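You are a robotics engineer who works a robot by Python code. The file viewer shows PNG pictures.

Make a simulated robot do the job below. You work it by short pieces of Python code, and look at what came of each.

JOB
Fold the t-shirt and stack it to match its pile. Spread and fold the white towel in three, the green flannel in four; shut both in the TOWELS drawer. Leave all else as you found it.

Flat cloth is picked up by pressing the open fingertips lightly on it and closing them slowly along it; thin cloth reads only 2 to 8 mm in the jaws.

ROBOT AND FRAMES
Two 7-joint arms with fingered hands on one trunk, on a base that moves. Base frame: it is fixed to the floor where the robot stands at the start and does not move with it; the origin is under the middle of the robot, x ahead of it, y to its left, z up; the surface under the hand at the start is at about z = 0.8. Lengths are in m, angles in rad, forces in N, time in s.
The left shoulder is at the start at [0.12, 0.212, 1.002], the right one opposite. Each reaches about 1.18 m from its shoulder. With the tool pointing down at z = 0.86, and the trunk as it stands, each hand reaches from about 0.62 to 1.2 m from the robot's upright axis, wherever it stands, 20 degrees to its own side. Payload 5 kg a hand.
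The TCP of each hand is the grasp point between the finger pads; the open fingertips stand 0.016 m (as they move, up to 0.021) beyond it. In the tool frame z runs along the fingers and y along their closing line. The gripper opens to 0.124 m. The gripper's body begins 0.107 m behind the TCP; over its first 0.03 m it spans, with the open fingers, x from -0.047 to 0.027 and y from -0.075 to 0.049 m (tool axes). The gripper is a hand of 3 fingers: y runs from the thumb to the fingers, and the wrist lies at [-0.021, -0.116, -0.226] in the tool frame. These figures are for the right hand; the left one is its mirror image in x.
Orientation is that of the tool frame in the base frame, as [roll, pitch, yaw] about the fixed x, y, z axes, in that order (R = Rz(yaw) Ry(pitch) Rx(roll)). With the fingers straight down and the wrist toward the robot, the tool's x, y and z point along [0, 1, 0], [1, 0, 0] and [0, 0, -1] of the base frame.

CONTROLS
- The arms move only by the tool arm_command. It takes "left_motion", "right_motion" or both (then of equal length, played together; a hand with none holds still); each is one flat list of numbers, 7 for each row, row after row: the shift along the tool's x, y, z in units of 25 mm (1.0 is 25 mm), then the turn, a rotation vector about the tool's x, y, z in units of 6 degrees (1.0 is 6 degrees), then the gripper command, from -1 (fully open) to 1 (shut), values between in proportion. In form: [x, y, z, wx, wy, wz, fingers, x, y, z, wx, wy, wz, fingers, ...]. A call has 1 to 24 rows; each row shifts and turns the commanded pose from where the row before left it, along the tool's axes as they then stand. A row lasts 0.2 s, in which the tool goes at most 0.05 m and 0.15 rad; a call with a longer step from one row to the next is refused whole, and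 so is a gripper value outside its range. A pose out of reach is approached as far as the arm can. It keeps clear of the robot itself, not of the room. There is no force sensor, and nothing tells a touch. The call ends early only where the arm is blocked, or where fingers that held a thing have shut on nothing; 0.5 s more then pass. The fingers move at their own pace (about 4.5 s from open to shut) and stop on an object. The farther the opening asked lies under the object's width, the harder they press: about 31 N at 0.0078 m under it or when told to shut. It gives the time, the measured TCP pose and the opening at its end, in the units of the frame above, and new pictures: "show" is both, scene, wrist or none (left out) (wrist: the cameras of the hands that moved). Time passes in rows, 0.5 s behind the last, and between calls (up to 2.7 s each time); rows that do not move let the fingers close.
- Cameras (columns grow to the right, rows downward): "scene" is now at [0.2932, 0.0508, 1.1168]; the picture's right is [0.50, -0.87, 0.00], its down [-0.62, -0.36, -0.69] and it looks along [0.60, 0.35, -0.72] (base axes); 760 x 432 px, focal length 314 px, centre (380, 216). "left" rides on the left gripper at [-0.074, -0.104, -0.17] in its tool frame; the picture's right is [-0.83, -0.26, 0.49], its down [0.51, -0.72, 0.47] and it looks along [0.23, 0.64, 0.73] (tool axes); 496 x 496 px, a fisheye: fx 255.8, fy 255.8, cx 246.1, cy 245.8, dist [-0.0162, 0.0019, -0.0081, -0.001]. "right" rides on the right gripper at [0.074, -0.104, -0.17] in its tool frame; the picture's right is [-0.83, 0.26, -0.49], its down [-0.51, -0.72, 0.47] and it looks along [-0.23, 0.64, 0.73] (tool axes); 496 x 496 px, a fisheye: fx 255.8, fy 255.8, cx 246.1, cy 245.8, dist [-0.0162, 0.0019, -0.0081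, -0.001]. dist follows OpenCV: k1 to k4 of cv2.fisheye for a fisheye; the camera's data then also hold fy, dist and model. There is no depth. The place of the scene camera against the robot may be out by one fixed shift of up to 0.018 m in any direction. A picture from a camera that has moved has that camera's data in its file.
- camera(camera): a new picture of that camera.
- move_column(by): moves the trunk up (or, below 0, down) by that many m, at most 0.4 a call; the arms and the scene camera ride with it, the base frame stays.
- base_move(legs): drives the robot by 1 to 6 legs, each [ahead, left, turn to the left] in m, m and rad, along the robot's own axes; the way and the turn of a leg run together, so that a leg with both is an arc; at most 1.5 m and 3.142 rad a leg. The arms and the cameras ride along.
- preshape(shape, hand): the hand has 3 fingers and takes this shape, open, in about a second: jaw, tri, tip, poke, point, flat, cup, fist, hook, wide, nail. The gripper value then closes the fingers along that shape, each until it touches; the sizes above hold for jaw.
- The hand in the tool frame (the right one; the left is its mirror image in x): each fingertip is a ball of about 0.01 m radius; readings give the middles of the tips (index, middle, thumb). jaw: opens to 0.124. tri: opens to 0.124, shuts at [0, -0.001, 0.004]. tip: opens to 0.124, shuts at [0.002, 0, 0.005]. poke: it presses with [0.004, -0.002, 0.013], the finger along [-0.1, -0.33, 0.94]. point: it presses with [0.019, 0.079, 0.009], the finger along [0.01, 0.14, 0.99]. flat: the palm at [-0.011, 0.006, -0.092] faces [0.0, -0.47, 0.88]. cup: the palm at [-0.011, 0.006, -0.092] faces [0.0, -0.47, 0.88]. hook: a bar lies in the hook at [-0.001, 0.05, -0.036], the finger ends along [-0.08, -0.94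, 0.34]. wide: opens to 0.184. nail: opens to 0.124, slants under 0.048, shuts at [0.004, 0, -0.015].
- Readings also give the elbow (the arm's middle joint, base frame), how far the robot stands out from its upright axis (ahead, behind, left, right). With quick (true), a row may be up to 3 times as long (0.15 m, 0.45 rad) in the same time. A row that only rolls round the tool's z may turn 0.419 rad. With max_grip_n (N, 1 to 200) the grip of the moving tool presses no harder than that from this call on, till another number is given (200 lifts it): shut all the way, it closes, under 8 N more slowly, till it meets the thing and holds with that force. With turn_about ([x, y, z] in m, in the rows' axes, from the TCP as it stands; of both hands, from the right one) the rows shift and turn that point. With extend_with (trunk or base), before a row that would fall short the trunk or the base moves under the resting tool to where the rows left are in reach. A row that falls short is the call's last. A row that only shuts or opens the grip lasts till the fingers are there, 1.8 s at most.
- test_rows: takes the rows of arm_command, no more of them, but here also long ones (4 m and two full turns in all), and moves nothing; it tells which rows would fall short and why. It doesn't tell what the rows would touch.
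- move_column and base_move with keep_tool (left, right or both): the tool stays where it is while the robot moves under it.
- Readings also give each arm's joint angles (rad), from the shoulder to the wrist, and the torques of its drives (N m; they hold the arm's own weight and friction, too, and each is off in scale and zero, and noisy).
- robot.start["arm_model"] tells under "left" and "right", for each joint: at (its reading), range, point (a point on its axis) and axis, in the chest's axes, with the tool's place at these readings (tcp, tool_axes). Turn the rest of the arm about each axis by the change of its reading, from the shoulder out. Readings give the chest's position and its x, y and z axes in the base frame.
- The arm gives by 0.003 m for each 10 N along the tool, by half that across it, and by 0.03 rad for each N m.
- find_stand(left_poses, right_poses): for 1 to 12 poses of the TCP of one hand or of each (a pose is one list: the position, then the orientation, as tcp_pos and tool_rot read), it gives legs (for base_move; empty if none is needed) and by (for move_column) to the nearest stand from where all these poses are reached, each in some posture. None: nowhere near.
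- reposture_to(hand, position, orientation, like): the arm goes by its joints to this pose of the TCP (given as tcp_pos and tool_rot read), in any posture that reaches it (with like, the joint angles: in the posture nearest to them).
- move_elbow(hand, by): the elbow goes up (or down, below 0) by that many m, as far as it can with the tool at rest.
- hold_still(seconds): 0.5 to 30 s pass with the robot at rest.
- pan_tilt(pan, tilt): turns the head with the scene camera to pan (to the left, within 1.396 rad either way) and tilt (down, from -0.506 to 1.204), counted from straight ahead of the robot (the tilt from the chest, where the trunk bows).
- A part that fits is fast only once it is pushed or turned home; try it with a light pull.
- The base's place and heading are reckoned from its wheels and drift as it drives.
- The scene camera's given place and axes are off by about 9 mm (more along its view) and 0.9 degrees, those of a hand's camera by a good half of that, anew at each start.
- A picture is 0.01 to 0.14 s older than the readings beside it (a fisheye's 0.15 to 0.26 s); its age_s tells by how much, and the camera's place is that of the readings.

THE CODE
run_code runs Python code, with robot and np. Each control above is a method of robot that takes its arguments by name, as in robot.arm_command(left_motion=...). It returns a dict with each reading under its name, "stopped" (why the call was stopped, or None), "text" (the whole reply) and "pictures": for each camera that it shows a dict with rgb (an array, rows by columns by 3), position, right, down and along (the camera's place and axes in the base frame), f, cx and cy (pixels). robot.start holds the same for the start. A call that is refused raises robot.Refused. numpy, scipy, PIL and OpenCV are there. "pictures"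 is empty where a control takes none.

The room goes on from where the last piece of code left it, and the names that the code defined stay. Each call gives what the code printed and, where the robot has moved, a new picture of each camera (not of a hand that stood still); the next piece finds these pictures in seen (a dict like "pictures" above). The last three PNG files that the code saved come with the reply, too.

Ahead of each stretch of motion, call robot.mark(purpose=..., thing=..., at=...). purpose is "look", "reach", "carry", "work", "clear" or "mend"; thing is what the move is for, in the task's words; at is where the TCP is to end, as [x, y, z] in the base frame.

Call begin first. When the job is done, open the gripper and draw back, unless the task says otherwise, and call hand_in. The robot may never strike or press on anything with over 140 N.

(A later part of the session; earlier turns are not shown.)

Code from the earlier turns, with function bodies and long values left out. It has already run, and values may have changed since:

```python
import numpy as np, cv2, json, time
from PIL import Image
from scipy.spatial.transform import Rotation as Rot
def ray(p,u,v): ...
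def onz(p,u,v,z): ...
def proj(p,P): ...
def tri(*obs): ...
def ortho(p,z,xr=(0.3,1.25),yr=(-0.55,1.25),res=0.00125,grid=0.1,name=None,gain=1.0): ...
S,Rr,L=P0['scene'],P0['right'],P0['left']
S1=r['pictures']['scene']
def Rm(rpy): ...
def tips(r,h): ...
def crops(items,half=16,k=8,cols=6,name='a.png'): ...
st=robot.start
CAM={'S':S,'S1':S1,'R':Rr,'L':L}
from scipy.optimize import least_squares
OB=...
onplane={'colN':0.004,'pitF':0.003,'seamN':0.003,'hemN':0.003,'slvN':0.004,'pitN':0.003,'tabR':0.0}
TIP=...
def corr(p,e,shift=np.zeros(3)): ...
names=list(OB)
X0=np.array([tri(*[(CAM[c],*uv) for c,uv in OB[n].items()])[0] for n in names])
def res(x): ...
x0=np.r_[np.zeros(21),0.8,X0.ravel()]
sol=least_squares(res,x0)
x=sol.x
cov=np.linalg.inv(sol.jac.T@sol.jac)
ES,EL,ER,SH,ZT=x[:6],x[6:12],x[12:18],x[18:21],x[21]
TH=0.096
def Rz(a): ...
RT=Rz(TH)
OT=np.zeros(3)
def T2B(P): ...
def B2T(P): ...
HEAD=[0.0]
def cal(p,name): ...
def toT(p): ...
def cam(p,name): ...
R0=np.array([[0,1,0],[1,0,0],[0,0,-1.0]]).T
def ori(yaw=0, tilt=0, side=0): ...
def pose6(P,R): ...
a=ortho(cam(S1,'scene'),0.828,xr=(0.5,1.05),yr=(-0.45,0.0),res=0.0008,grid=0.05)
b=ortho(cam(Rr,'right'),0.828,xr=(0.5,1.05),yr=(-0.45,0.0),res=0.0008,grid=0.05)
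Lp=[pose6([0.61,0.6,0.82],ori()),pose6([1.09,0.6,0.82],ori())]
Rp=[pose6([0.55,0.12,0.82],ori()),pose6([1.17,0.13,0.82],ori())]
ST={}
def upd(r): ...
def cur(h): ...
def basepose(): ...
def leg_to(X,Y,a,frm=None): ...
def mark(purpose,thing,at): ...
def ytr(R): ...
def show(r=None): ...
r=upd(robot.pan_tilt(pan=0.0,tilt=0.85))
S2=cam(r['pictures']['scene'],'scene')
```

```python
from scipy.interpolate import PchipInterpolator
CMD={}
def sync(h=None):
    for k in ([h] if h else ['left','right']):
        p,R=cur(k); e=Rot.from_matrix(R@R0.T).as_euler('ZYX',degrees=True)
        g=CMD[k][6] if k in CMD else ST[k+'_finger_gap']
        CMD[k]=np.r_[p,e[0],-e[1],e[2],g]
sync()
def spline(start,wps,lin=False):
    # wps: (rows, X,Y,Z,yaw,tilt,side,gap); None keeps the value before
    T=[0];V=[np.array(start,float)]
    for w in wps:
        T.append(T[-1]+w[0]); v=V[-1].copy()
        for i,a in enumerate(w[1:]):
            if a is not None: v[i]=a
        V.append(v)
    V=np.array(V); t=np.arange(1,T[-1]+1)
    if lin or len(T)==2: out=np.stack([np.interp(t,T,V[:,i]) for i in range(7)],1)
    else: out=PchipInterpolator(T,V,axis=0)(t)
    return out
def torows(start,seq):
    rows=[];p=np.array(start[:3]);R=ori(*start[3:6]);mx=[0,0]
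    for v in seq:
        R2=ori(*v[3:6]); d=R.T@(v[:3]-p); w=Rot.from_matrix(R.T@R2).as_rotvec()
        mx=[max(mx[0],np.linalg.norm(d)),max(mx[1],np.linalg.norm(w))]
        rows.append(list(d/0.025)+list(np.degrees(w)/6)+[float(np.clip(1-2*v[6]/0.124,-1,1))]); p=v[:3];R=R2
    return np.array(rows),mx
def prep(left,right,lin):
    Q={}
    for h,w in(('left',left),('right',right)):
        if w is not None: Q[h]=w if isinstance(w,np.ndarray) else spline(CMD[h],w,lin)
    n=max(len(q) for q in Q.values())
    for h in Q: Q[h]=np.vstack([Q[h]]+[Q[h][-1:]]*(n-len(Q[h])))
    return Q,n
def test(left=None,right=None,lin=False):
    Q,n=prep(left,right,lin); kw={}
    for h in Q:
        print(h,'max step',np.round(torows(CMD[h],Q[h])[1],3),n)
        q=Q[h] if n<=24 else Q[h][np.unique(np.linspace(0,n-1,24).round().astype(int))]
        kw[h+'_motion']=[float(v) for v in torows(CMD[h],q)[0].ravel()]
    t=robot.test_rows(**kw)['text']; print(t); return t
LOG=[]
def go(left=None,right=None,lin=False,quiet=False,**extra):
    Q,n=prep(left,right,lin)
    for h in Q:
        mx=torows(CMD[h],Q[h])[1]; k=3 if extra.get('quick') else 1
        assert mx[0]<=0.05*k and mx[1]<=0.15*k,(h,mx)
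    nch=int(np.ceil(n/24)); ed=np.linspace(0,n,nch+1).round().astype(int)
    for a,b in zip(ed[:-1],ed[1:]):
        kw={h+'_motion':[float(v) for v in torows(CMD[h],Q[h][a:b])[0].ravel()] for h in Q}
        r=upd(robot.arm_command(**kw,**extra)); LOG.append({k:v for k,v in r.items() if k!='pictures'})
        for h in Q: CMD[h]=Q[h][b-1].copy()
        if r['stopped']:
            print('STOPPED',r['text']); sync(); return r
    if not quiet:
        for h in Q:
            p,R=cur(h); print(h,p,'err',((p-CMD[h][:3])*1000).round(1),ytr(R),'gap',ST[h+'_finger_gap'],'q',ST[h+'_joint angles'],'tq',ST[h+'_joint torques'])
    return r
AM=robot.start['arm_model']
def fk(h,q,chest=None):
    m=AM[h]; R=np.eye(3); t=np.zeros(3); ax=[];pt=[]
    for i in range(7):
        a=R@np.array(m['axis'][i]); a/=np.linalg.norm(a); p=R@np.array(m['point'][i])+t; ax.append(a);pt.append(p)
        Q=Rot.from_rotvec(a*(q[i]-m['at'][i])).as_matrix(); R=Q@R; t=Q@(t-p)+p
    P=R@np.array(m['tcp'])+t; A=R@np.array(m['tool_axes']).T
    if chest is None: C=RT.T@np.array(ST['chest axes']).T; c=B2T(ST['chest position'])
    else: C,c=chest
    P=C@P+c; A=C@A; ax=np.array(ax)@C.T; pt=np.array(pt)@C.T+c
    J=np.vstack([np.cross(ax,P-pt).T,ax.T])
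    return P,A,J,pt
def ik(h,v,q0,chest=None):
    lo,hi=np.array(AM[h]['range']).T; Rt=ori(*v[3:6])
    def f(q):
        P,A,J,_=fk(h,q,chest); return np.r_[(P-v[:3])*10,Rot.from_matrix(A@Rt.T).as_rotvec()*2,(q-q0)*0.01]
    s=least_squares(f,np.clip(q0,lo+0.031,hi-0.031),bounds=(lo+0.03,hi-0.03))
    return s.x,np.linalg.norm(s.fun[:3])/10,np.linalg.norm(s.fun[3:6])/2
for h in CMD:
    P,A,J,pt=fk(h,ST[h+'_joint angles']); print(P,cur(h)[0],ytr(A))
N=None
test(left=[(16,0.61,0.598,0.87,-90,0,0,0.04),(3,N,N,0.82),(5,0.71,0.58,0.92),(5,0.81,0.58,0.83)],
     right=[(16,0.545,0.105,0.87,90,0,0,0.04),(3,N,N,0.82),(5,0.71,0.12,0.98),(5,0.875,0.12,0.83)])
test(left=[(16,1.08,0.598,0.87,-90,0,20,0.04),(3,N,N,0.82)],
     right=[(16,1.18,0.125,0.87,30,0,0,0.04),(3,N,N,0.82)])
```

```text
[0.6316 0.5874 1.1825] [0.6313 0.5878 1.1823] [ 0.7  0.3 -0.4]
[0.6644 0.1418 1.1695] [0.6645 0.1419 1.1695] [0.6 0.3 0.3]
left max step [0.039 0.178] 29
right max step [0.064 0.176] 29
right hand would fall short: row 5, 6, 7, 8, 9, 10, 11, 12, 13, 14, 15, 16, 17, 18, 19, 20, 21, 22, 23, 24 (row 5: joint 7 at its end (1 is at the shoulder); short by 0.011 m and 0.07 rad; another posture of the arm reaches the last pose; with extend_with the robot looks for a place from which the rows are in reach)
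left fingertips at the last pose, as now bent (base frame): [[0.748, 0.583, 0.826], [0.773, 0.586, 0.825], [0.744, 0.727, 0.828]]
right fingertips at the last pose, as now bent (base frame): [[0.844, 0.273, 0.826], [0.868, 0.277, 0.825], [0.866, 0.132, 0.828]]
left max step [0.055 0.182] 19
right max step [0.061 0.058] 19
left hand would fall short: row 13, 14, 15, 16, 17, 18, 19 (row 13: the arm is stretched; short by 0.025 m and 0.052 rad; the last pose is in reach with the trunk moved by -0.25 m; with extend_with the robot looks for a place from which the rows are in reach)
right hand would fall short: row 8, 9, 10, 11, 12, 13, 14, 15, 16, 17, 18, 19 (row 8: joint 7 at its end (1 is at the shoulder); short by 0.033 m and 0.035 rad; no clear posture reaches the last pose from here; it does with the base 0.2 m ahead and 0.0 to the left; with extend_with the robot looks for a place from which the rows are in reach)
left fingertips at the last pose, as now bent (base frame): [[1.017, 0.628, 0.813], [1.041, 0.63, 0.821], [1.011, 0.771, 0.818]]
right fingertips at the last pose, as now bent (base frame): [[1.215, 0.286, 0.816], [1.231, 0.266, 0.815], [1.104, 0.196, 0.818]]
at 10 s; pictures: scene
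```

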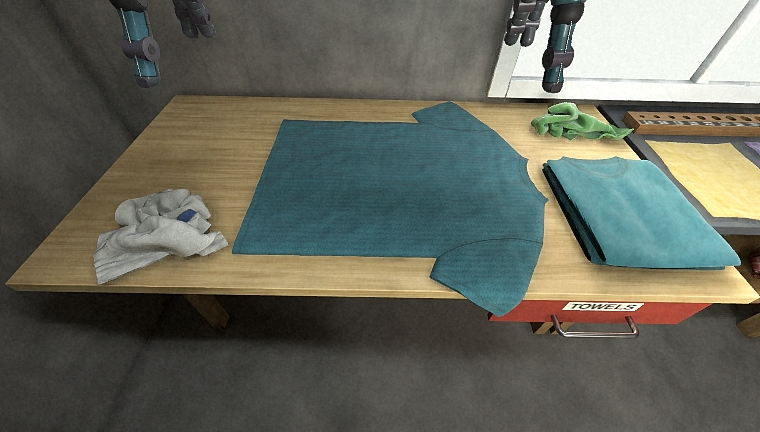

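```python
qL=np.array(ST['left_joint angles']); qR=np.array(ST['right_joint angles'])
qRm=np.array([1.9,0.94,-0.95,2.14,1.16,-1.74,1.03])
print(fk('right',qRm)[0],ytr(fk('right',qRm)[1]))
for v in ([0.545,0.105,0.98,80,0,0],[0.545,0.105,0.82,90,0,0],[0.545,0.105,0.82,60,0,0],[0.545,0.105,0.82,0,0,0],[0.875,0.105,0.82,90,0,0],[0.875,0.105,0.82,60,0,0],[0.96,0.6,0.82,60,0,0],[0.96,0.6,0.82,90,0,0],[0.96,-0.03,0.82,60,0,0],[1.05,0.1,0.82,60,0,-20]):
    q,ep,er=ik('right',np.array(v),qRm); print('R',v,q.round(2),round(ep,4),round(er,3),fk('right',q)[3][3].round(2))
for v in ([0.61,0.6,0.82,-90,0,0],[0.81,0.6,0.82,-90,0,0],[0.98,0.6,0.82,-90,0,20],[0.73,0.6,0.82,-45,0,0],[0.73,-0.03,0.82,-45,0,0],[0.73,-0.03,0.82,-90,0,0]):
    q,ep,er=ik('left',np.array(v),qL); print('L',v,q.round(2),round(ep,4),round(er,3),fk('left',q)[3][3].round(2))
print(fk('left',qL)[3])
Image.fromarray(seen['scene']['rgb'][90:330,200:600]).resize((1400,840),Image.LANCZOS).save('a.png')
```

```text
[0.6649 0.1381 1.1579] [-0.1 -1.   0.5]
R [0.545, 0.105, 0.98, 80, 0, 0] [ 1.39  1.24 -0.81  2.18  1.79 -1.22 -0.57] 0.0 0.0 [ 0.23 -0.32  1.12]
R [0.545, 0.105, 0.82, 90, 0, 0] [ 1.21  1.17 -0.94  2.06  1.7  -1.11 -0.9 ] 0.0 0.0 [ 0.23 -0.3   1.07]
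R [0.545, 0.105, 0.82, 60, 0, 0] [ 1.38  1.3  -1.21  2.2   1.36 -0.78 -0.21] 0.0 0.0 [ 0.21 -0.33  1.12]
R [0.545, 0.105, 0.82, 0, 0, 0] [ 1.34  1.22 -1.26  2.42  0.5  -1.28  1.3 ] 0.0 0.0 [ 0.23 -0.31  1.09]
R [0.875, 0.105, 0.82, 90, 0, 0] [ 1.55  0.52 -0.8   0.96  1.55 -1.51 -1.32] 0.0 0.0 [ 0.46 -0.09  1.02]
R [0.875, 0.105, 0.82, 60, 0, 0] [ 1.48  0.66 -0.87  1.24  1.45 -1.18 -0.72] 0.0 0.0 [ 0.42 -0.15  1.02]
R [0.96, 0.6, 0.82, 60, 0, 0] [ 1.82 -0.33 -0.92  0.16  1.24 -0.89 -0.75] 0.0055 0.03 [0.51 0.31 1.13]
R [0.96, 0.6, 0.82, 90, 0, 0] [ 1.82 -0.32 -0.84  0.16  1.36 -1.05 -1.31] 0.0274 0.159 [0.51 0.3  1.13]
R [0.96, -0.03, 0.82, 60, 0, 0] [ 1.66  0.5  -0.75  0.58  1.47 -1.31 -1.2 ] 0.0 0.0 [ 0.48 -0.08  1.07]
R [1.05, 0.1, 0.82, 60, 0, -20] [ 1.67  0.39 -0.93  0.69  1.33 -0.93 -1.1 ] 0.0 0.0 [ 0.5  -0.03  1.06]
L [0.61, 0.6, 0.82, -90, 0, 0] [ 0.99  0.89 -0.49  1.87  1.57 -1.46 -0.99] 0.0 0.0 [0.25 0.91 0.96]
L [0.81, 0.6, 0.82, -90, 0, 0] [ 1.37  0.59 -0.6   1.23  1.46 -1.59 -1.24] 0.0 0.0 [0.4  0.8  0.97]
L [0.98, 0.6, 0.82, -90, 0, 20] [ 1.57  0.4  -0.61  0.75  1.36 -1.33 -1.68] 0.0 0.0 [0.48 0.72 1.03]
L [0.73, 0.6, 0.82, -45, 0, 0] [ 1.18  0.93 -0.73  1.79  1.23 -1.09 -0.2 ] 0.0 0.0 [0.28 0.92 0.99]
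L [0.73, -0.03, 0.82, -45, 0, 0] [ 1.56 -0.1  -1.25  1.28  0.67 -1.16  0.49] 0.0 0.0 [0.49 0.47 0.99]
L [0.73, -0.03, 0.82, -90, 0, 0] [ 1.54 -0.18 -1.04  1.02  1.16 -1.21 -0.63] 0.0 0.0 [0.48 0.44 1.  ]
[[0.0743 0.4659 1.217 ]
 [0.0739 0.5497 1.217 ]
 [0.1526 0.6657 1.1861]
 [0.3628 0.9239 1.135 ]
 [0.4327 0.8342 1.2263]
 [0.5146 0.6089 1.4073]
 [0.5479 0.609  1.3635]]
at 10 s; pictures: a.png
```

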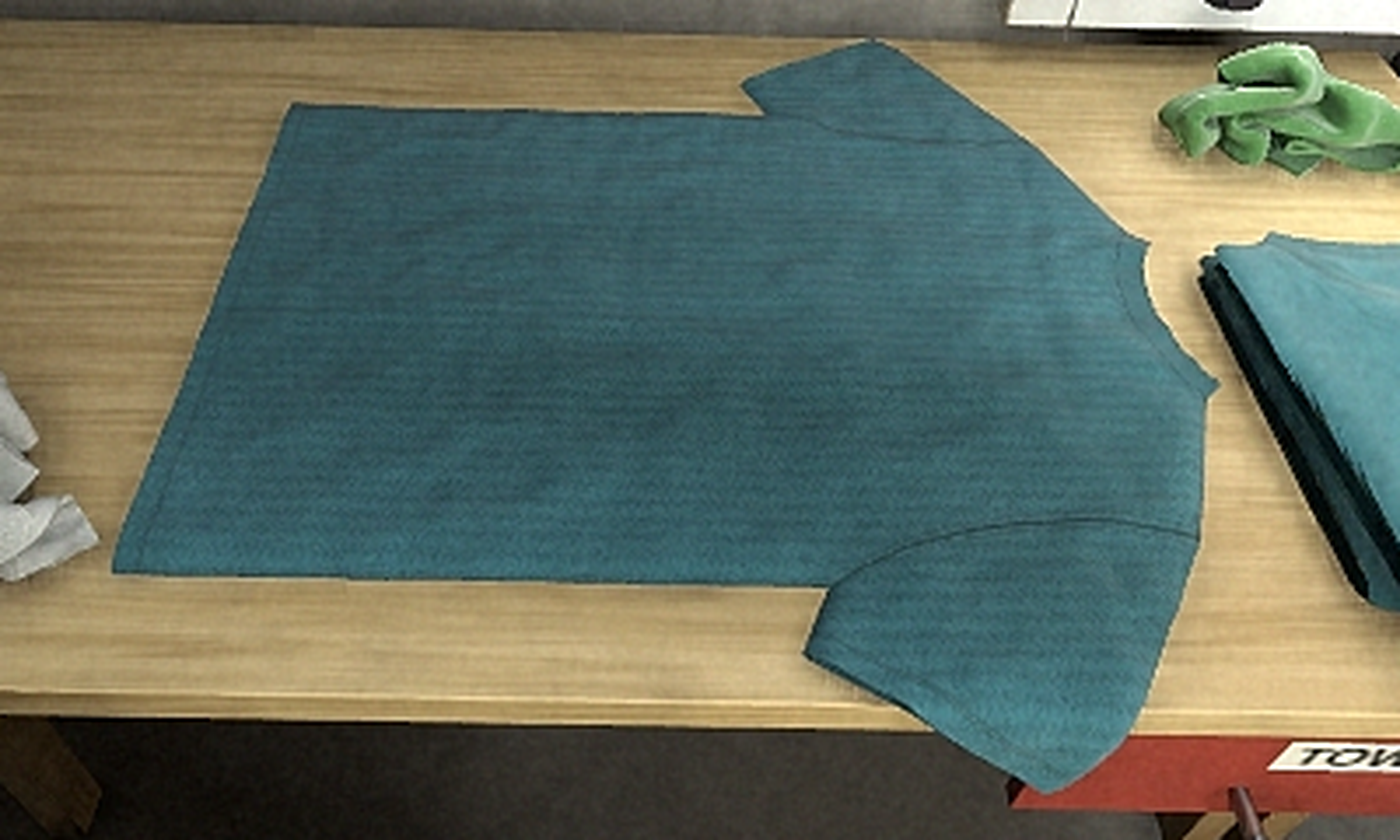

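```python
def repost(h,v,like):
    p=pose6(v[:3],ori(*v[3:6]))
    r=upd(robot.reposture_to(hand=h,position=p[:3],orientation=p[3:],like=[float(a) for a in like])); sync(h); return r
mark('reach',"the t-shirt's near sleeve",[0.56,0.105,1.0])
r=repost('right',[0.56,0.105,1.0,75,0,0],[1.39,1.24,-0.81,2.18,1.79,-1.22,-0.57]); show()
mark('reach',"the t-shirt's near hem corner and sleeve",[0.61,0.595,0.85])
def ease(h,n,*v):
    a=CMD[h]; b=a.copy()
    for i,x in enumerate(v):
        if x is not None: b[i]=x
    t=np.arange(1,n+1)/n; s=0.5*t+0.5*(3*t**2-2*t**3)
    return a+(b-a)*s[:,None]
l=ease('left',16,0.612,0.593,0.85,-90,0,0,0.044); r_=ease('right',16,0.548,0.11,0.85,90,0,0,0.044)
l[:,6]=0.044; r_[:,6]=0.044
t=test(l,r_)
if 'short' not in t:
    go(l,r_); print(ST['left_fingertips'],ST['right_fingertips']); show()
```

```text
t 16.8 stopped None base [-0.0036  0.3373  0.003 ] chest [0.0575 0.338  1.2269]
left [0.6315 0.5879 1.1823] [ 0.7  0.2 -0.4] gap 0.1238 q [1.702, 0.937, -0.621, 2.197, 1.141, -1.892, 0.925] tq [32.15, 6.45, 12.43, -1.73, -0.92, 1.0, 0.26] elb [0.36 0.92 1.13]
right [0.5604 0.1045 1.0001] [74.7  0.  -0.2] gap 0.1238 q [1.395, 1.216, -0.764, 2.171, 1.752, -1.237, -0.461] tq [24.73, 17.33, 17.69, 1.42, 0.99, 1.03, 0.2] elb [ 0.24 -0.31  1.12]
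left max step [0.026 0.123] 16
right max step [0.012 0.021] 16
every row is in reach
left fingertips at the last pose, as now bent (base frame): [[0.55, 0.577, 0.846], [0.575, 0.58, 0.845], [0.545, 0.721, 0.848]]
right fingertips at the last pose, as now bent (base frame): [[0.518, 0.232, 0.846], [0.543, 0.236, 0.845], [0.541, 0.091, 0.848]]
left [0.6118 0.5931 0.8499] err [-0.2  0.1 -0.1] [-90.2   0.2   0.1] gap 0.0439 q [1.171, 1.014, -0.714, 1.888, 1.693, -1.34, -0.955] tq [29.6, 18.63, 14.82, 5.98, 0.92, 0.66, 0.28]
right [0.5468 0.1106 0.8493] err [-1.2  0.6 -0.7] [90.2  0.   0.1] gap 0.0459 q [1.213, 1.155, -0.874, 2.077, 1.716, -1.168, -0.859] tq [24.46, 20.14, 17.97, 4.71, 1.25, 0.8, 0.23]
[[-0.0084, 0.0309, 0.0054], [0.0166, 0.0318, 0.0045], [0.0003, -0.0324, 0.0027]] [[0.0077, 0.0323, 0.0051], [-0.016, 0.0326, 0.0038], [-0.0001, -0.0325, 0.0026]]
t 20.4 stopped None base [-0.0036  0.3373  0.003 ] chest [0.0577 0.3381 1.2259]
left [0.6118 0.5931 0.8499] [-90.2   0.2   0.1] gap 0.0439 q [1.171, 1.014, -0.714, 1.888, 1.693, -1.34, -0.955] tq [29.6, 18.63, 14.82, 5.98, 0.92, 0.66, 0.28] elb [0.26 0.94 1.02]
right [0.5468 0.1106 0.8493] [90.2  0.   0.1] gap 0.0459 q [1.213, 1.155, -0.874, 2.077, 1.716, -1.168, -0.859] tq [24.46, 20.14, 17.97, 4.71, 1.25, 0.8, 0.23] elb [ 0.24 -0.3   1.07]
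at 20 s; pictures: scene, right, left
```

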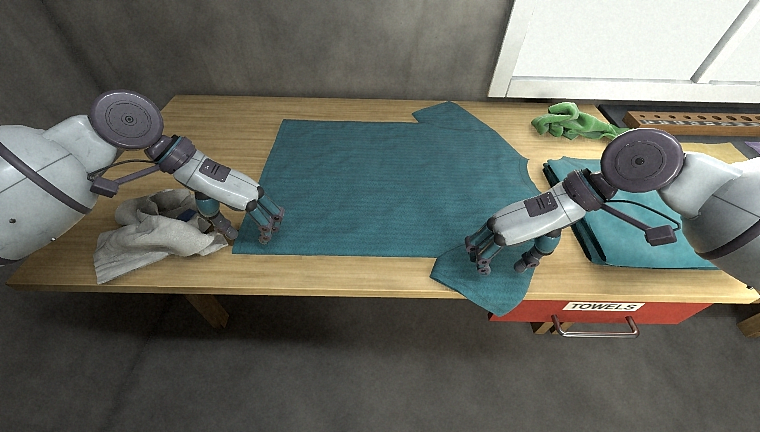

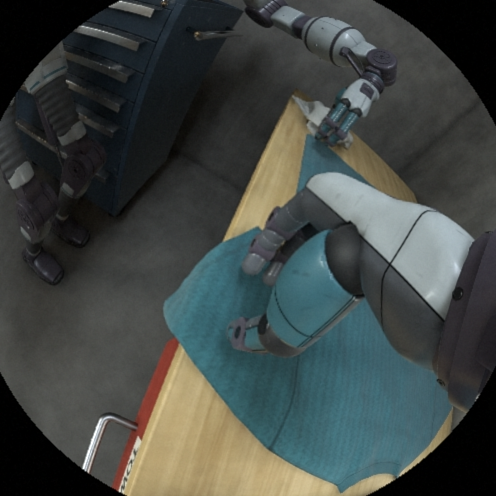

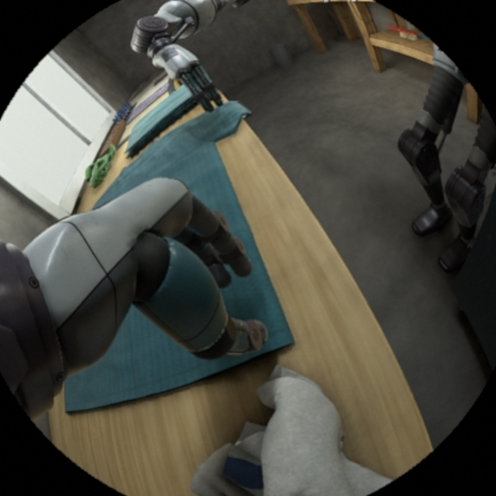

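```python
def C(n): return cam(seen[n],n)
def tipsT(h,g=None):
    p,R=cur(h); return p+np.array(ST[h+'_fingertips'])@R.T
def overlay(p,pts,k=2,col=(255,0,0),crop=None,gain=1.0):
    im=cv2.resize(p['rgb'],None,fx=k,fy=k,interpolation=cv2.INTER_CUBIC); im=np.clip(im*float(gain),0,255).astype(np.uint8)
    for P in pts:
        u,v=(proj(p,P)+0.5)*k-0.5
        if abs(u)<1e4 and abs(v)<1e4: cv2.circle(im,(int(round(u)),int(round(v))),3,col,-1)
    if crop: im=im[crop[1]*k:crop[3]*k,crop[0]*k:crop[2]*k]
    return im
pts=[];
for h in('left','right'):
    for t in tipsT(h): pts+= [t,[t[0],t[1],0.803]]
pts+=[[0.597,0.635,0.803],[1.095,0.638,0.803],[0.597,0.217,0.803]]
Image.fromarray(np.hstack([overlay(C('left'),pts,gain=1.4),overlay(C('right'),pts)])).save('a.png')
Image.fromarray(overlay(C('scene'),pts,k=4,crop=(190,170,580,330))).save('b.png')
a=ortho(C('right'),0.0,xr=(-1.0,1.0),yr=(-0.4,1.6),res=0.003,grid=0.2,gain=1.8)
b=ortho(C('left'),0.0,xr=(-1.0,1.0),yr=(-1.0,1.0),res=0.003,grid=0.2,gain=1.8)
Image.fromarray(np.hstack([a,b])).save('c.png')
```

```text
at 20 s; pictures: a.png, b.png, c.png
```

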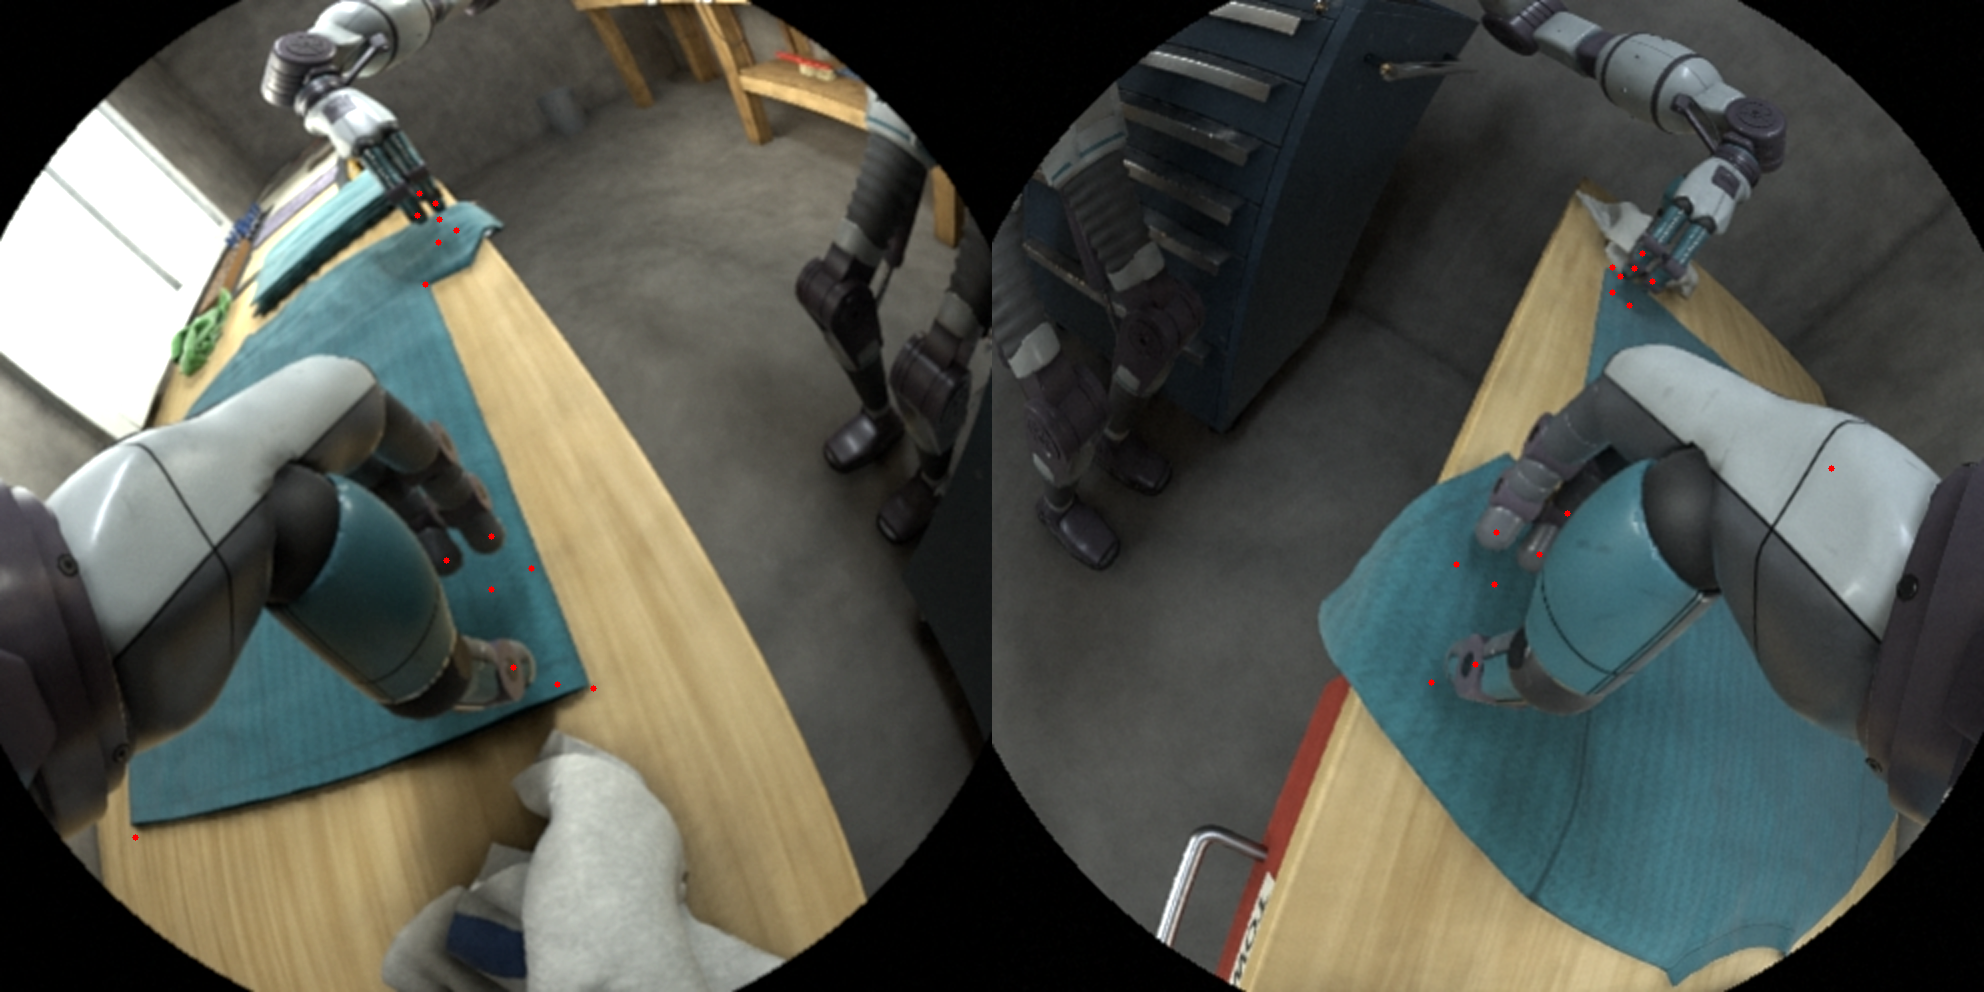

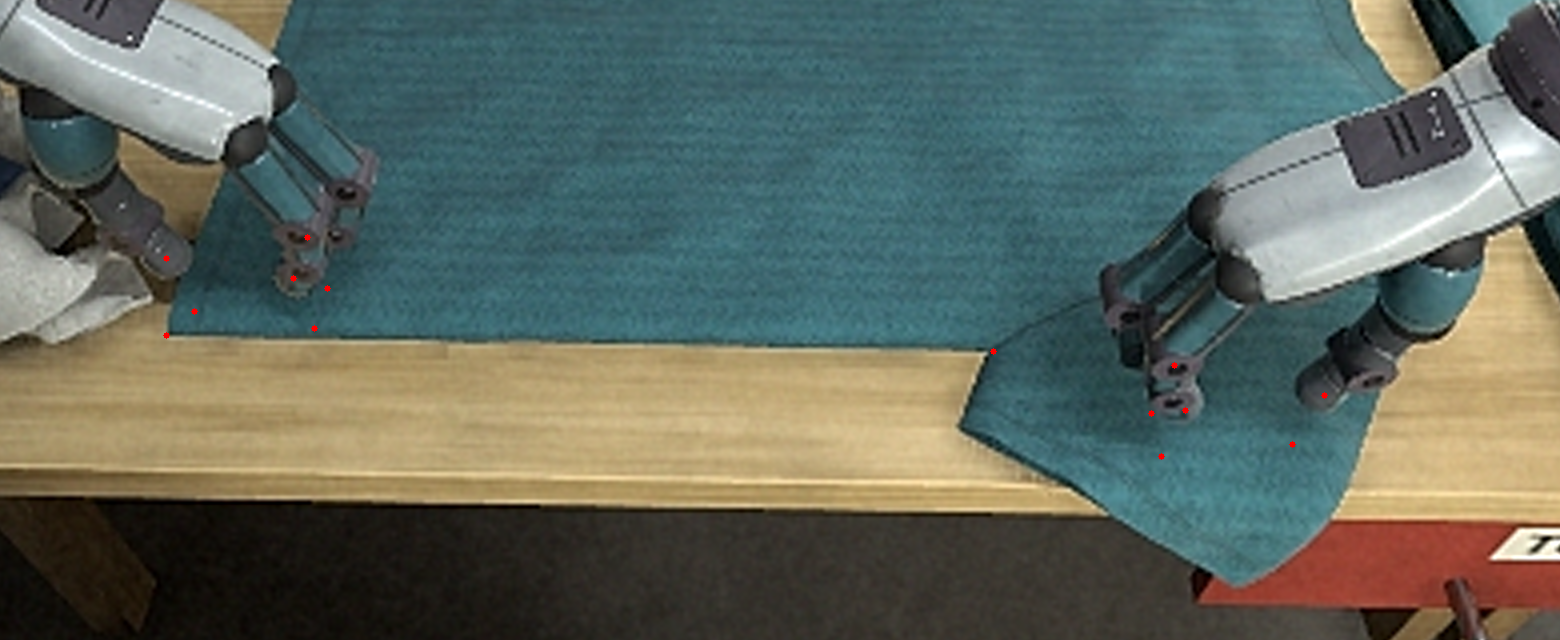

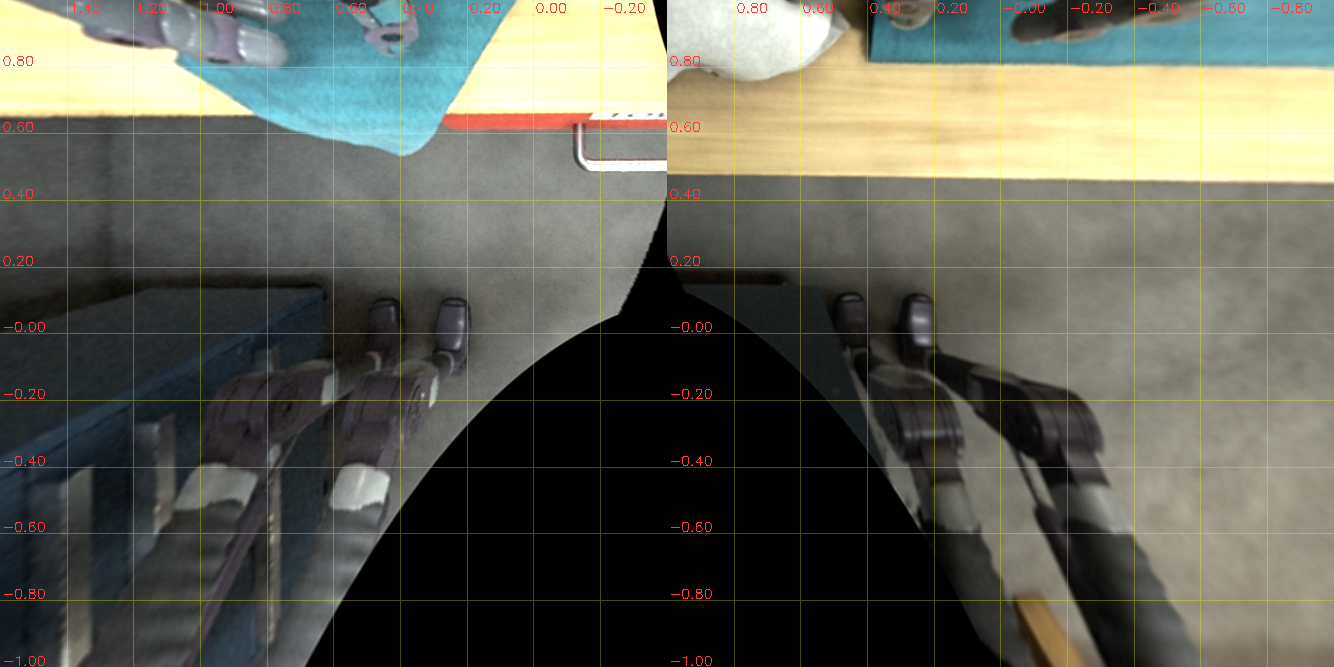

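```python
p=C('right')
for uv in [(242,9),(114,217),(196,35),(240,35),(175,0)]:
    o,d=ray(p,*uv); print(uv,o+d*(0.135-o[0])/d[0])
TQ0={}
def tare():
    for h in CMD: TQ0[h]=np.array(ST[h+'_joint torques'])
def force(h):
    J=fk(h,ST[h+'_joint angles'])[2][:3]; w=np.array([1,1,1,1.5,4,5,6.])
    dt=np.array(ST[h+'_joint torques'])-TQ0[h]
    return -np.linalg.lstsq((J.T)*w[:,None],dt*w,rcond=None)[0]
mark('reach',"the t-shirt's near hem corner and sleeve",[0.612,0.593,0.816])
go([(4,N,N,0.824,N,2)],[(4,N,N,0.824,N,2)]); tare()
for z in(0.819,0.816):
    go([(2,N,N,z)],[(2,N,N,z)]); print(z,force('left').round(1),force('right').round(1))
    if min(force('left')[2],force('right')[2])>4 or max(force('left')[2],force('right')[2])>10: break
print(ST['left_fingertips'],ST['right_fingertips'])
```

```text
(242, 9) [0.135  1.1292 0.9613]
(114, 217) [0.135  0.6265 0.0008]
(196, 35) [0.135  0.8296 0.8276]
(240, 35) [0.135  1.3563 0.811 ]
(175, 0) [0.135  0.5914 0.9516]
left [0.6118 0.5932 0.8233] err [-0.2  0.2 -0.7] [-89.7   2.1   0. ] gap 0.0439 q [1.122, 1.009, -0.709, 1.861, 1.7, -1.297, -1.002] tq [28.61, 18.29, 14.68, 6.47, 0.9, 0.71, 0.29]
right [0.5472 0.1107 0.8238] err [-0.8  0.7 -0.2] [90.2  1.9  0.2] gap 0.0459 q [1.164, 1.152, -0.876, 2.049, 1.726, -1.121, -0.918] tq [23.72, 20.86, 17.47, 4.95, 1.16, 0.82, 0.15]
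left [0.6116 0.5934 0.8206] err [-0.4  0.4  1.6] [-89.7   1.9   0.1] gap 0.044 q [1.121, 1.007, -0.71, 1.859, 1.695, -1.293, -1.004] tq [27.15, 18.58, 13.35, 5.89, 0.71, 0.45, 0.29]
right [0.5469 0.1102 0.819 ] err [-1.1  0.2  0. ] [90.2  1.9  0.2] gap 0.0459 q [1.159, 1.148, -0.88, 2.044, 1.723, -1.117, -0.923] tq [23.95, 20.64, 17.69, 5.63, 1.2, 0.79, 0.17]
0.819 [ 0.6 -0.3  2.3] [ 0.4 -0.2 -0.7]
left [0.6115 0.5934 0.8206] err [-0.5  0.4  4.6] [-89.7   1.6   0.2] gap 0.0425 q [1.122, 1.007, -0.712, 1.861, 1.688, -1.295, -1.0] tq [23.93, 17.89, 10.8, 4.58, 0.15, 0.45, 0.1]
right [0.5466 0.1098 0.8164] err [-1.4 -0.2  0.4] [90.2  1.8  0.1] gap 0.0459 q [1.155, 1.148, -0.88, 2.042, 1.719, -1.115, -0.925] tq [23.49, 21.06, 16.7, 4.94, 1.05, 0.64, 0.23]
0.816 [-0.4  0.7  8.7] [0.5 0.3 0.7]
[[-0.0084, 0.0309, 0.0054], [0.0166, 0.0318, 0.0045], [-0.0002, -0.0322, 0.004]] [[0.0077, 0.0323, 0.0051], [-0.016, 0.0326, 0.0038], [-0.0001, -0.0325, 0.0026]]
at 23 s; pictures: scene, right, left
```

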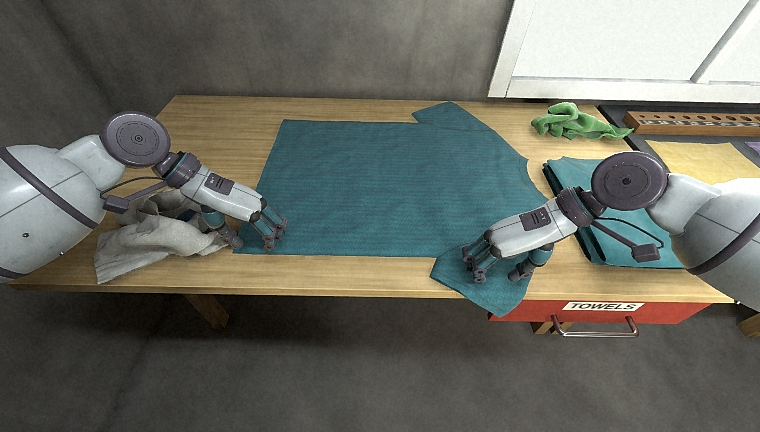

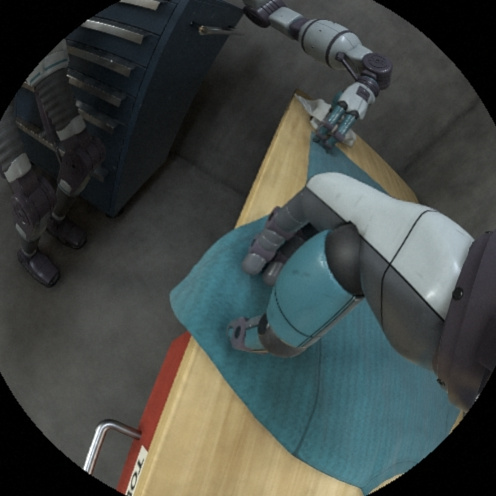

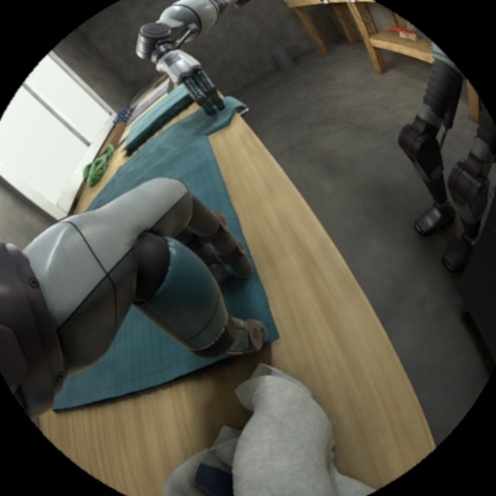

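```python
for z in(0.812,0.809):
    go([(2,N,N,0.8175)],[(2,N,N,z)]); print(z,force('left').round(1),force('right').round(1))
    if cur('right')[0][2]-z>0.002: break
zr=cur('right')[0][2]; print('right contact',zr)
if zr-CMD['right'][2]>0.0015:
    mark('work','pinch the t-shirt',[0.612,0.573,0.8175])
    go([(9,N,0.575,0.8175,N,N,N,0.0),(2,)],[(9,N,N,zr-0.003,N,N,N,0.0),(2,)],lin=True)
    print(force('left').round(1),force('right').round(1)); print(ST['left_fingertips'],ST['right_fingertips'])
```

```text
left [0.6117 0.5935 0.8206] err [-0.3  0.5  3.1] [-89.8   1.7   0.2] gap 0.0435 q [1.122, 1.005, -0.712, 1.859, 1.689, -1.295, -1.002] tq [25.28, 18.13, 12.02, 5.12, 0.58, 0.37, 0.18]
right [0.5458 0.1098 0.8163] err [-2.2 -0.2  4.3] [90.1  1.4 -0. ] gap 0.044 q [1.157, 1.148, -0.881, 2.046, 1.709, -1.117, -0.918] tq [20.54, 20.42, 13.34, 3.89, 0.15, 0.5, 0.08]
0.812 [0.5 0.3 5.5] [-0.5 -0.6  8.6]
right contact 0.8163
left [0.6119 0.5751 0.8175] err [-0.1  0.1  0. ] [-89.7   2.1   0. ] gap 0.0032 q [1.126, 0.981, -0.721, 1.869, 1.669, -1.288, -0.974] tq [27.37, 17.91, 13.29, 5.9, 0.73, 0.59, 0.3]
right [0.5475 0.1103 0.8148] err [-0.5  0.3  1.5] [90.2  2.1  0.1] gap 0.006 q [1.152, 1.148, -0.878, 2.039, 1.723, -1.112, -0.932] tq [20.55, 21.95, 14.88, 4.59, 0.76, -0.11, 0.24]
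[0.1 0.4 2.6] [2.4 1.5 4.3]
[[-0.013, 0.0069, 0.0044], [0.0138, 0.0085, 0.0034], [-0.001, 0.0, -0.0015]] [[0.0095, 0.0129, 0.0053], [-0.016, 0.009, 0.0032], [0.0014, -0.0042, 0.0013]]
at 27 s; pictures: scene, right, left
```

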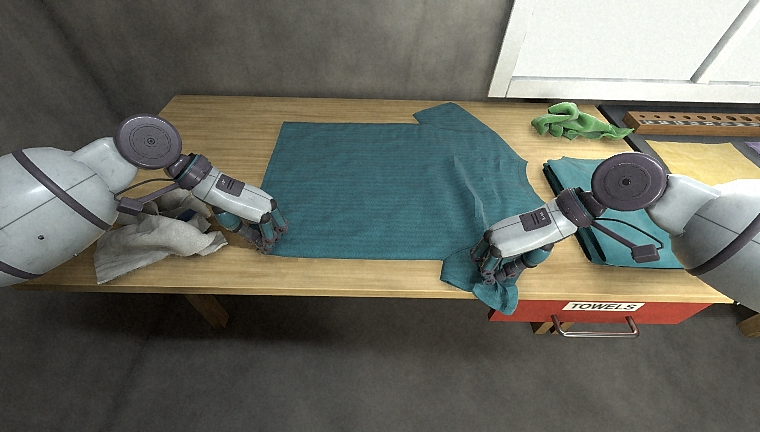

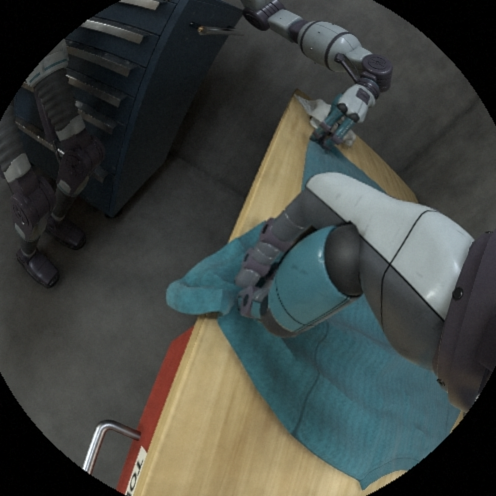

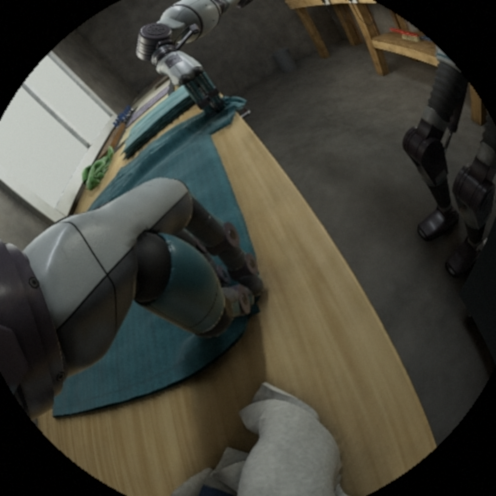

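```python
def zoom(p,box,k,gain=1.0):
    im=cv2.resize(p['rgb'][box[1]:box[3],box[0]:box[2]],None,fx=k,fy=k,interpolation=cv2.INTER_CUBIC)
    return np.clip(im*float(gain),0,255).astype(np.uint8)
def save(name,*ims):
    H=max(i.shape[0] for i in ims); Image.fromarray(np.hstack([np.pad(i,((0,H-i.shape[0]),(0,4),(0,0))) for i in ims])).save(name)
save('a.png',zoom(seen['left'],(150,220,330,400),4,1.8),zoom(seen['right'],(150,200,330,380),4,1.3))
ortho(C('scene'),0.804,xr=(0.45,1.3),yr=(-0.2,0.8),res=0.0008,grid=0.05,name='b.png',gain=1.2);
```

```text
at 27 s; pictures: a.png, b.png
```

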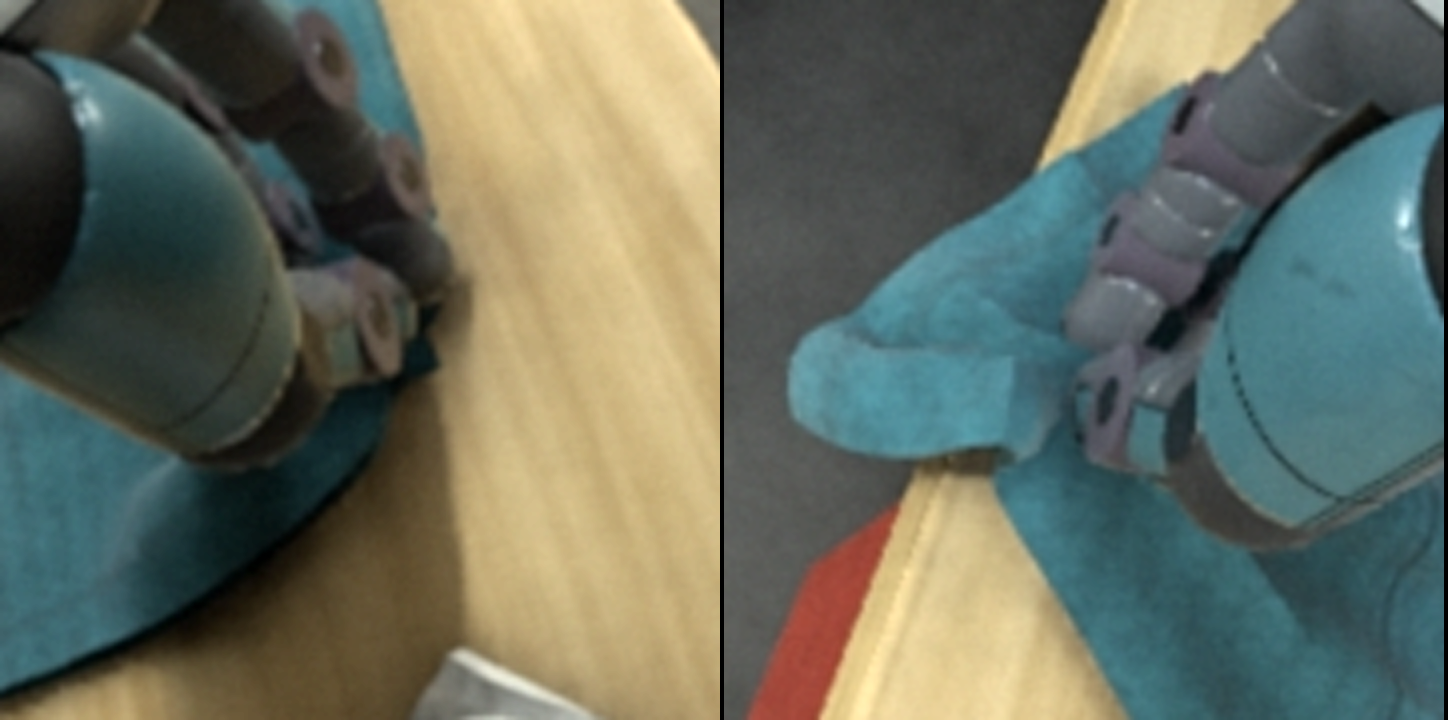

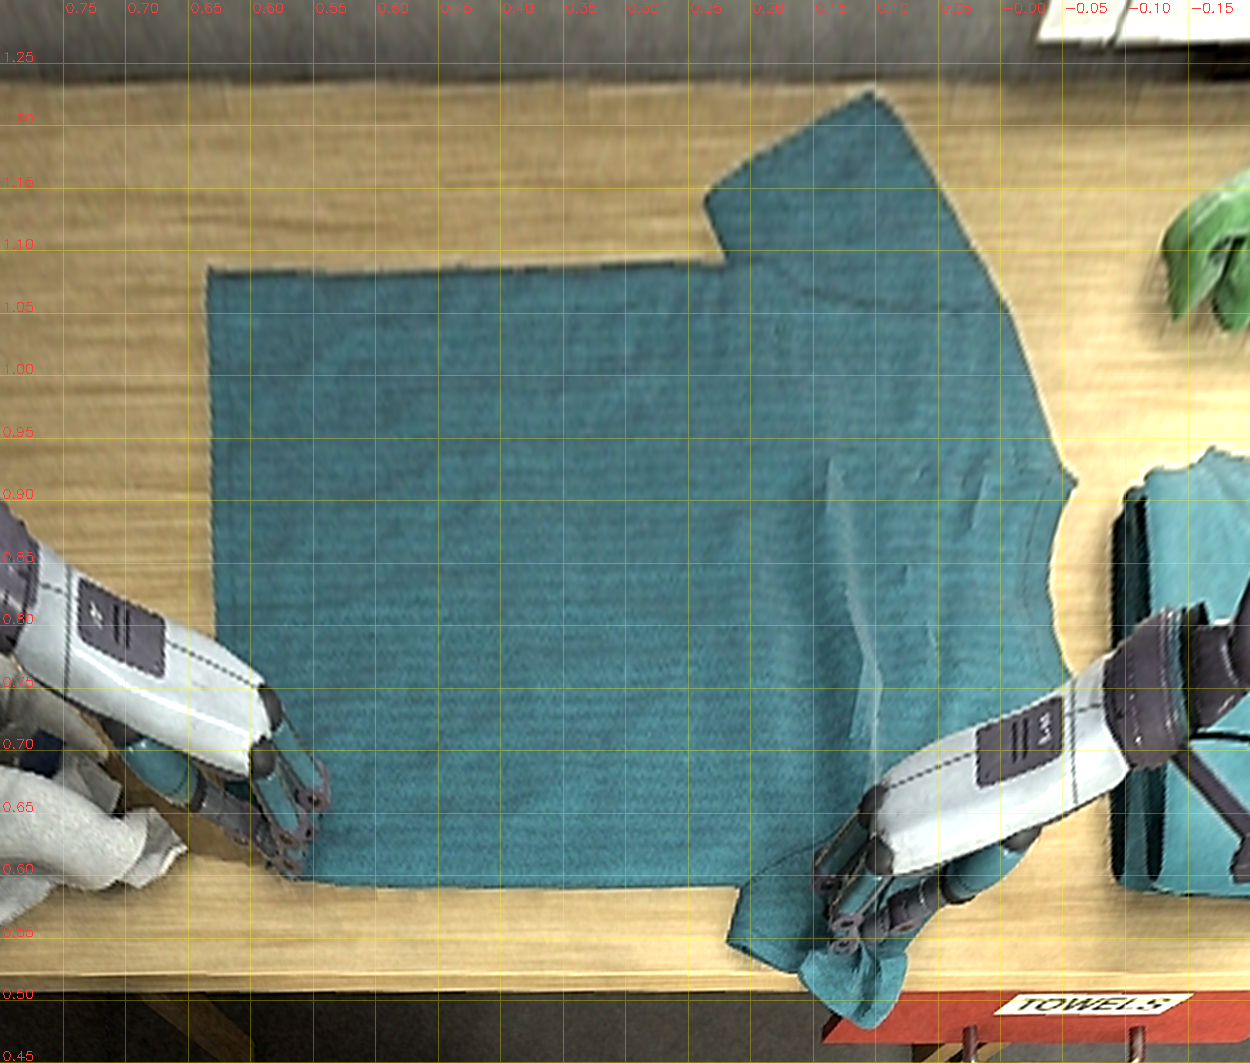

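```python
def arc(h,X0,X1,z0,z1,H,n,Y1=None,pw=0.85):
    a=CMD[h]; t=np.arange(1,n+1)/n; s=0.6*t+0.4*(3*t**2-2*t**3); th=np.pi*s
    q=np.tile(a,(n,1)); u=0.5*(1-np.cos(th))*0.6+0.4*s
    q[:,0]=X0+(X1-X0)*u; q[:,2]=z0+(z1-z0)*s+H*np.sin(th)
    if Y1 is not None: q[:,1]=a[1]+(Y1-a[1])*s
    return q
mark('work','fold the t-shirt, near side',[0.795,0.575,0.83])
AL=arc('left',0.612,0.797,0.8175,0.832,0.075,18); AR=arc('right',0.548,0.862,0.8135,0.832,0.13,18)
go(AL[:9],AR[:9]);
```

```text
STOPPED time: 28.9
left_tcp_pos: [0.5996, 0.636, 0.8815]
left_tool_rot: [3.103, 0.003, 0.101]
left_finger_gap: 0.0
left_shape: jaw
left_fingertips: [[-0.0103, 0.0023, 0.004], [0.0163, 0.0033, 0.002], [0.0024, 0.007, -0.0029]]
left_joint angles: [1.26, 0.92, -0.703, 1.787, 1.702, -1.408, -0.941]
left_joint torques: [33.21, 15.29, 14.72, 6.62, 0.91, 0.81, 0.23]
left_elbow: [0.2142, 0.942, 1.0109]
right_tcp_pos: [0.6114, 0.1703, 0.9229]
right_tool_rot: [3.108, -0.007, -3.04]
right_finger_gap: 0.0
right_shape: jaw
right_fingertips: [[0.0072, 0.0049, 0.0045], [-0.0171, 0.0071, 0.003], [-0.0046, 0.0058, -0.0021]]
right_joint angles: [1.37, 1.037, -0.829, 1.906, 1.799, -1.333, -0.867]
right_joint torques: [29.84, 17.12, 18.22, 4.44, 1.27, 0.92, 0.22]
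right_elbow: [0.3209, -0.2409, 1.0629]
left joints allow a turn about the tool's z of: [2.443, -3.316]
right joints allow a turn about the tool's z of: [3.316, -2.443]
trunk travel left (down, up): [-0.412, 0.151]
robot x, y, heading: [-0.0359, 0.3354, 0.099]
stands out: [0.74, 0.27, 0.67, 0.71]
chest position: [0.0258, 0.3422, 1.2268]
chest axes: [[0.8709, 0.0884, -0.4835], [-0.101, 0.9949, -0.0001], [0.481, 0.0489, 0.8754]]
head pan, tilt: [0.002, 0.848]
stopped in row 7 (left hand): the held thing left the tool; the commanded pose is now the measured one
at 29 s; pictures: scene, right, left
```

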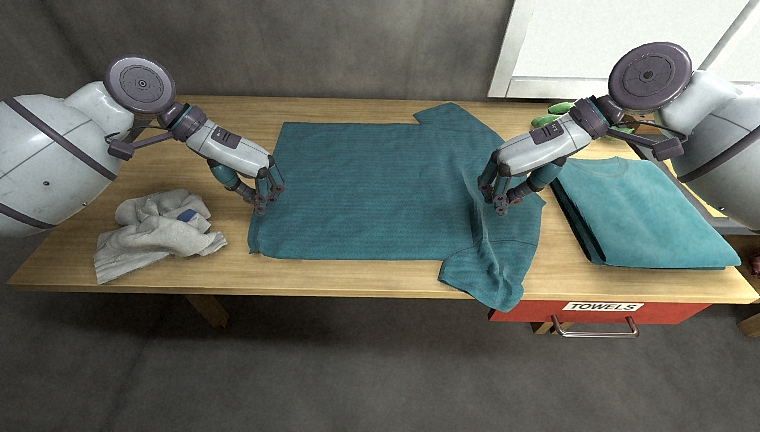

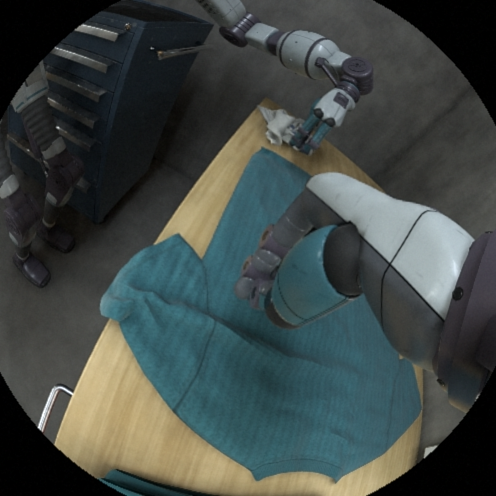

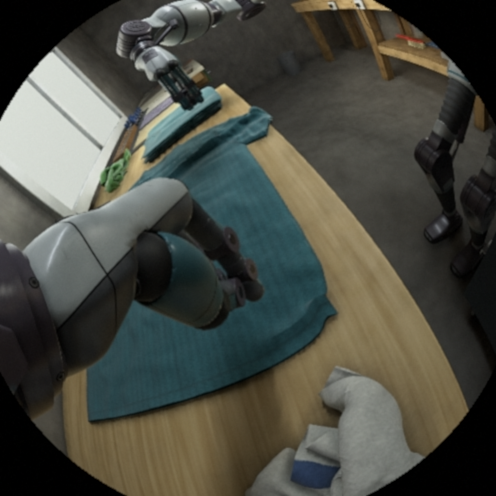

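```python
save('a.png',zoom(seen['scene'],(200,140,300,270),6,1.4),zoom(seen['scene'],(430,140,570,320),5,1.3))
ortho(C('scene'),0.804,xr=(0.45,1.3),yr=(-0.2,0.8),res=0.0008,grid=0.05,name='b.png',gain=1.2);
save('c.png',ortho(C('left'),0.804,xr=(0.5,0.8),yr=(0.4,0.75),res=0.0005,grid=0.05,gain=1.6),ortho(C('right'),0.804,xr=(0.45,0.8),yr=(-0.1,0.3),res=0.0005,grid=0.05,gain=1.3))
```

```text
at 29 s; pictures: a.png, b.png, c.png
```

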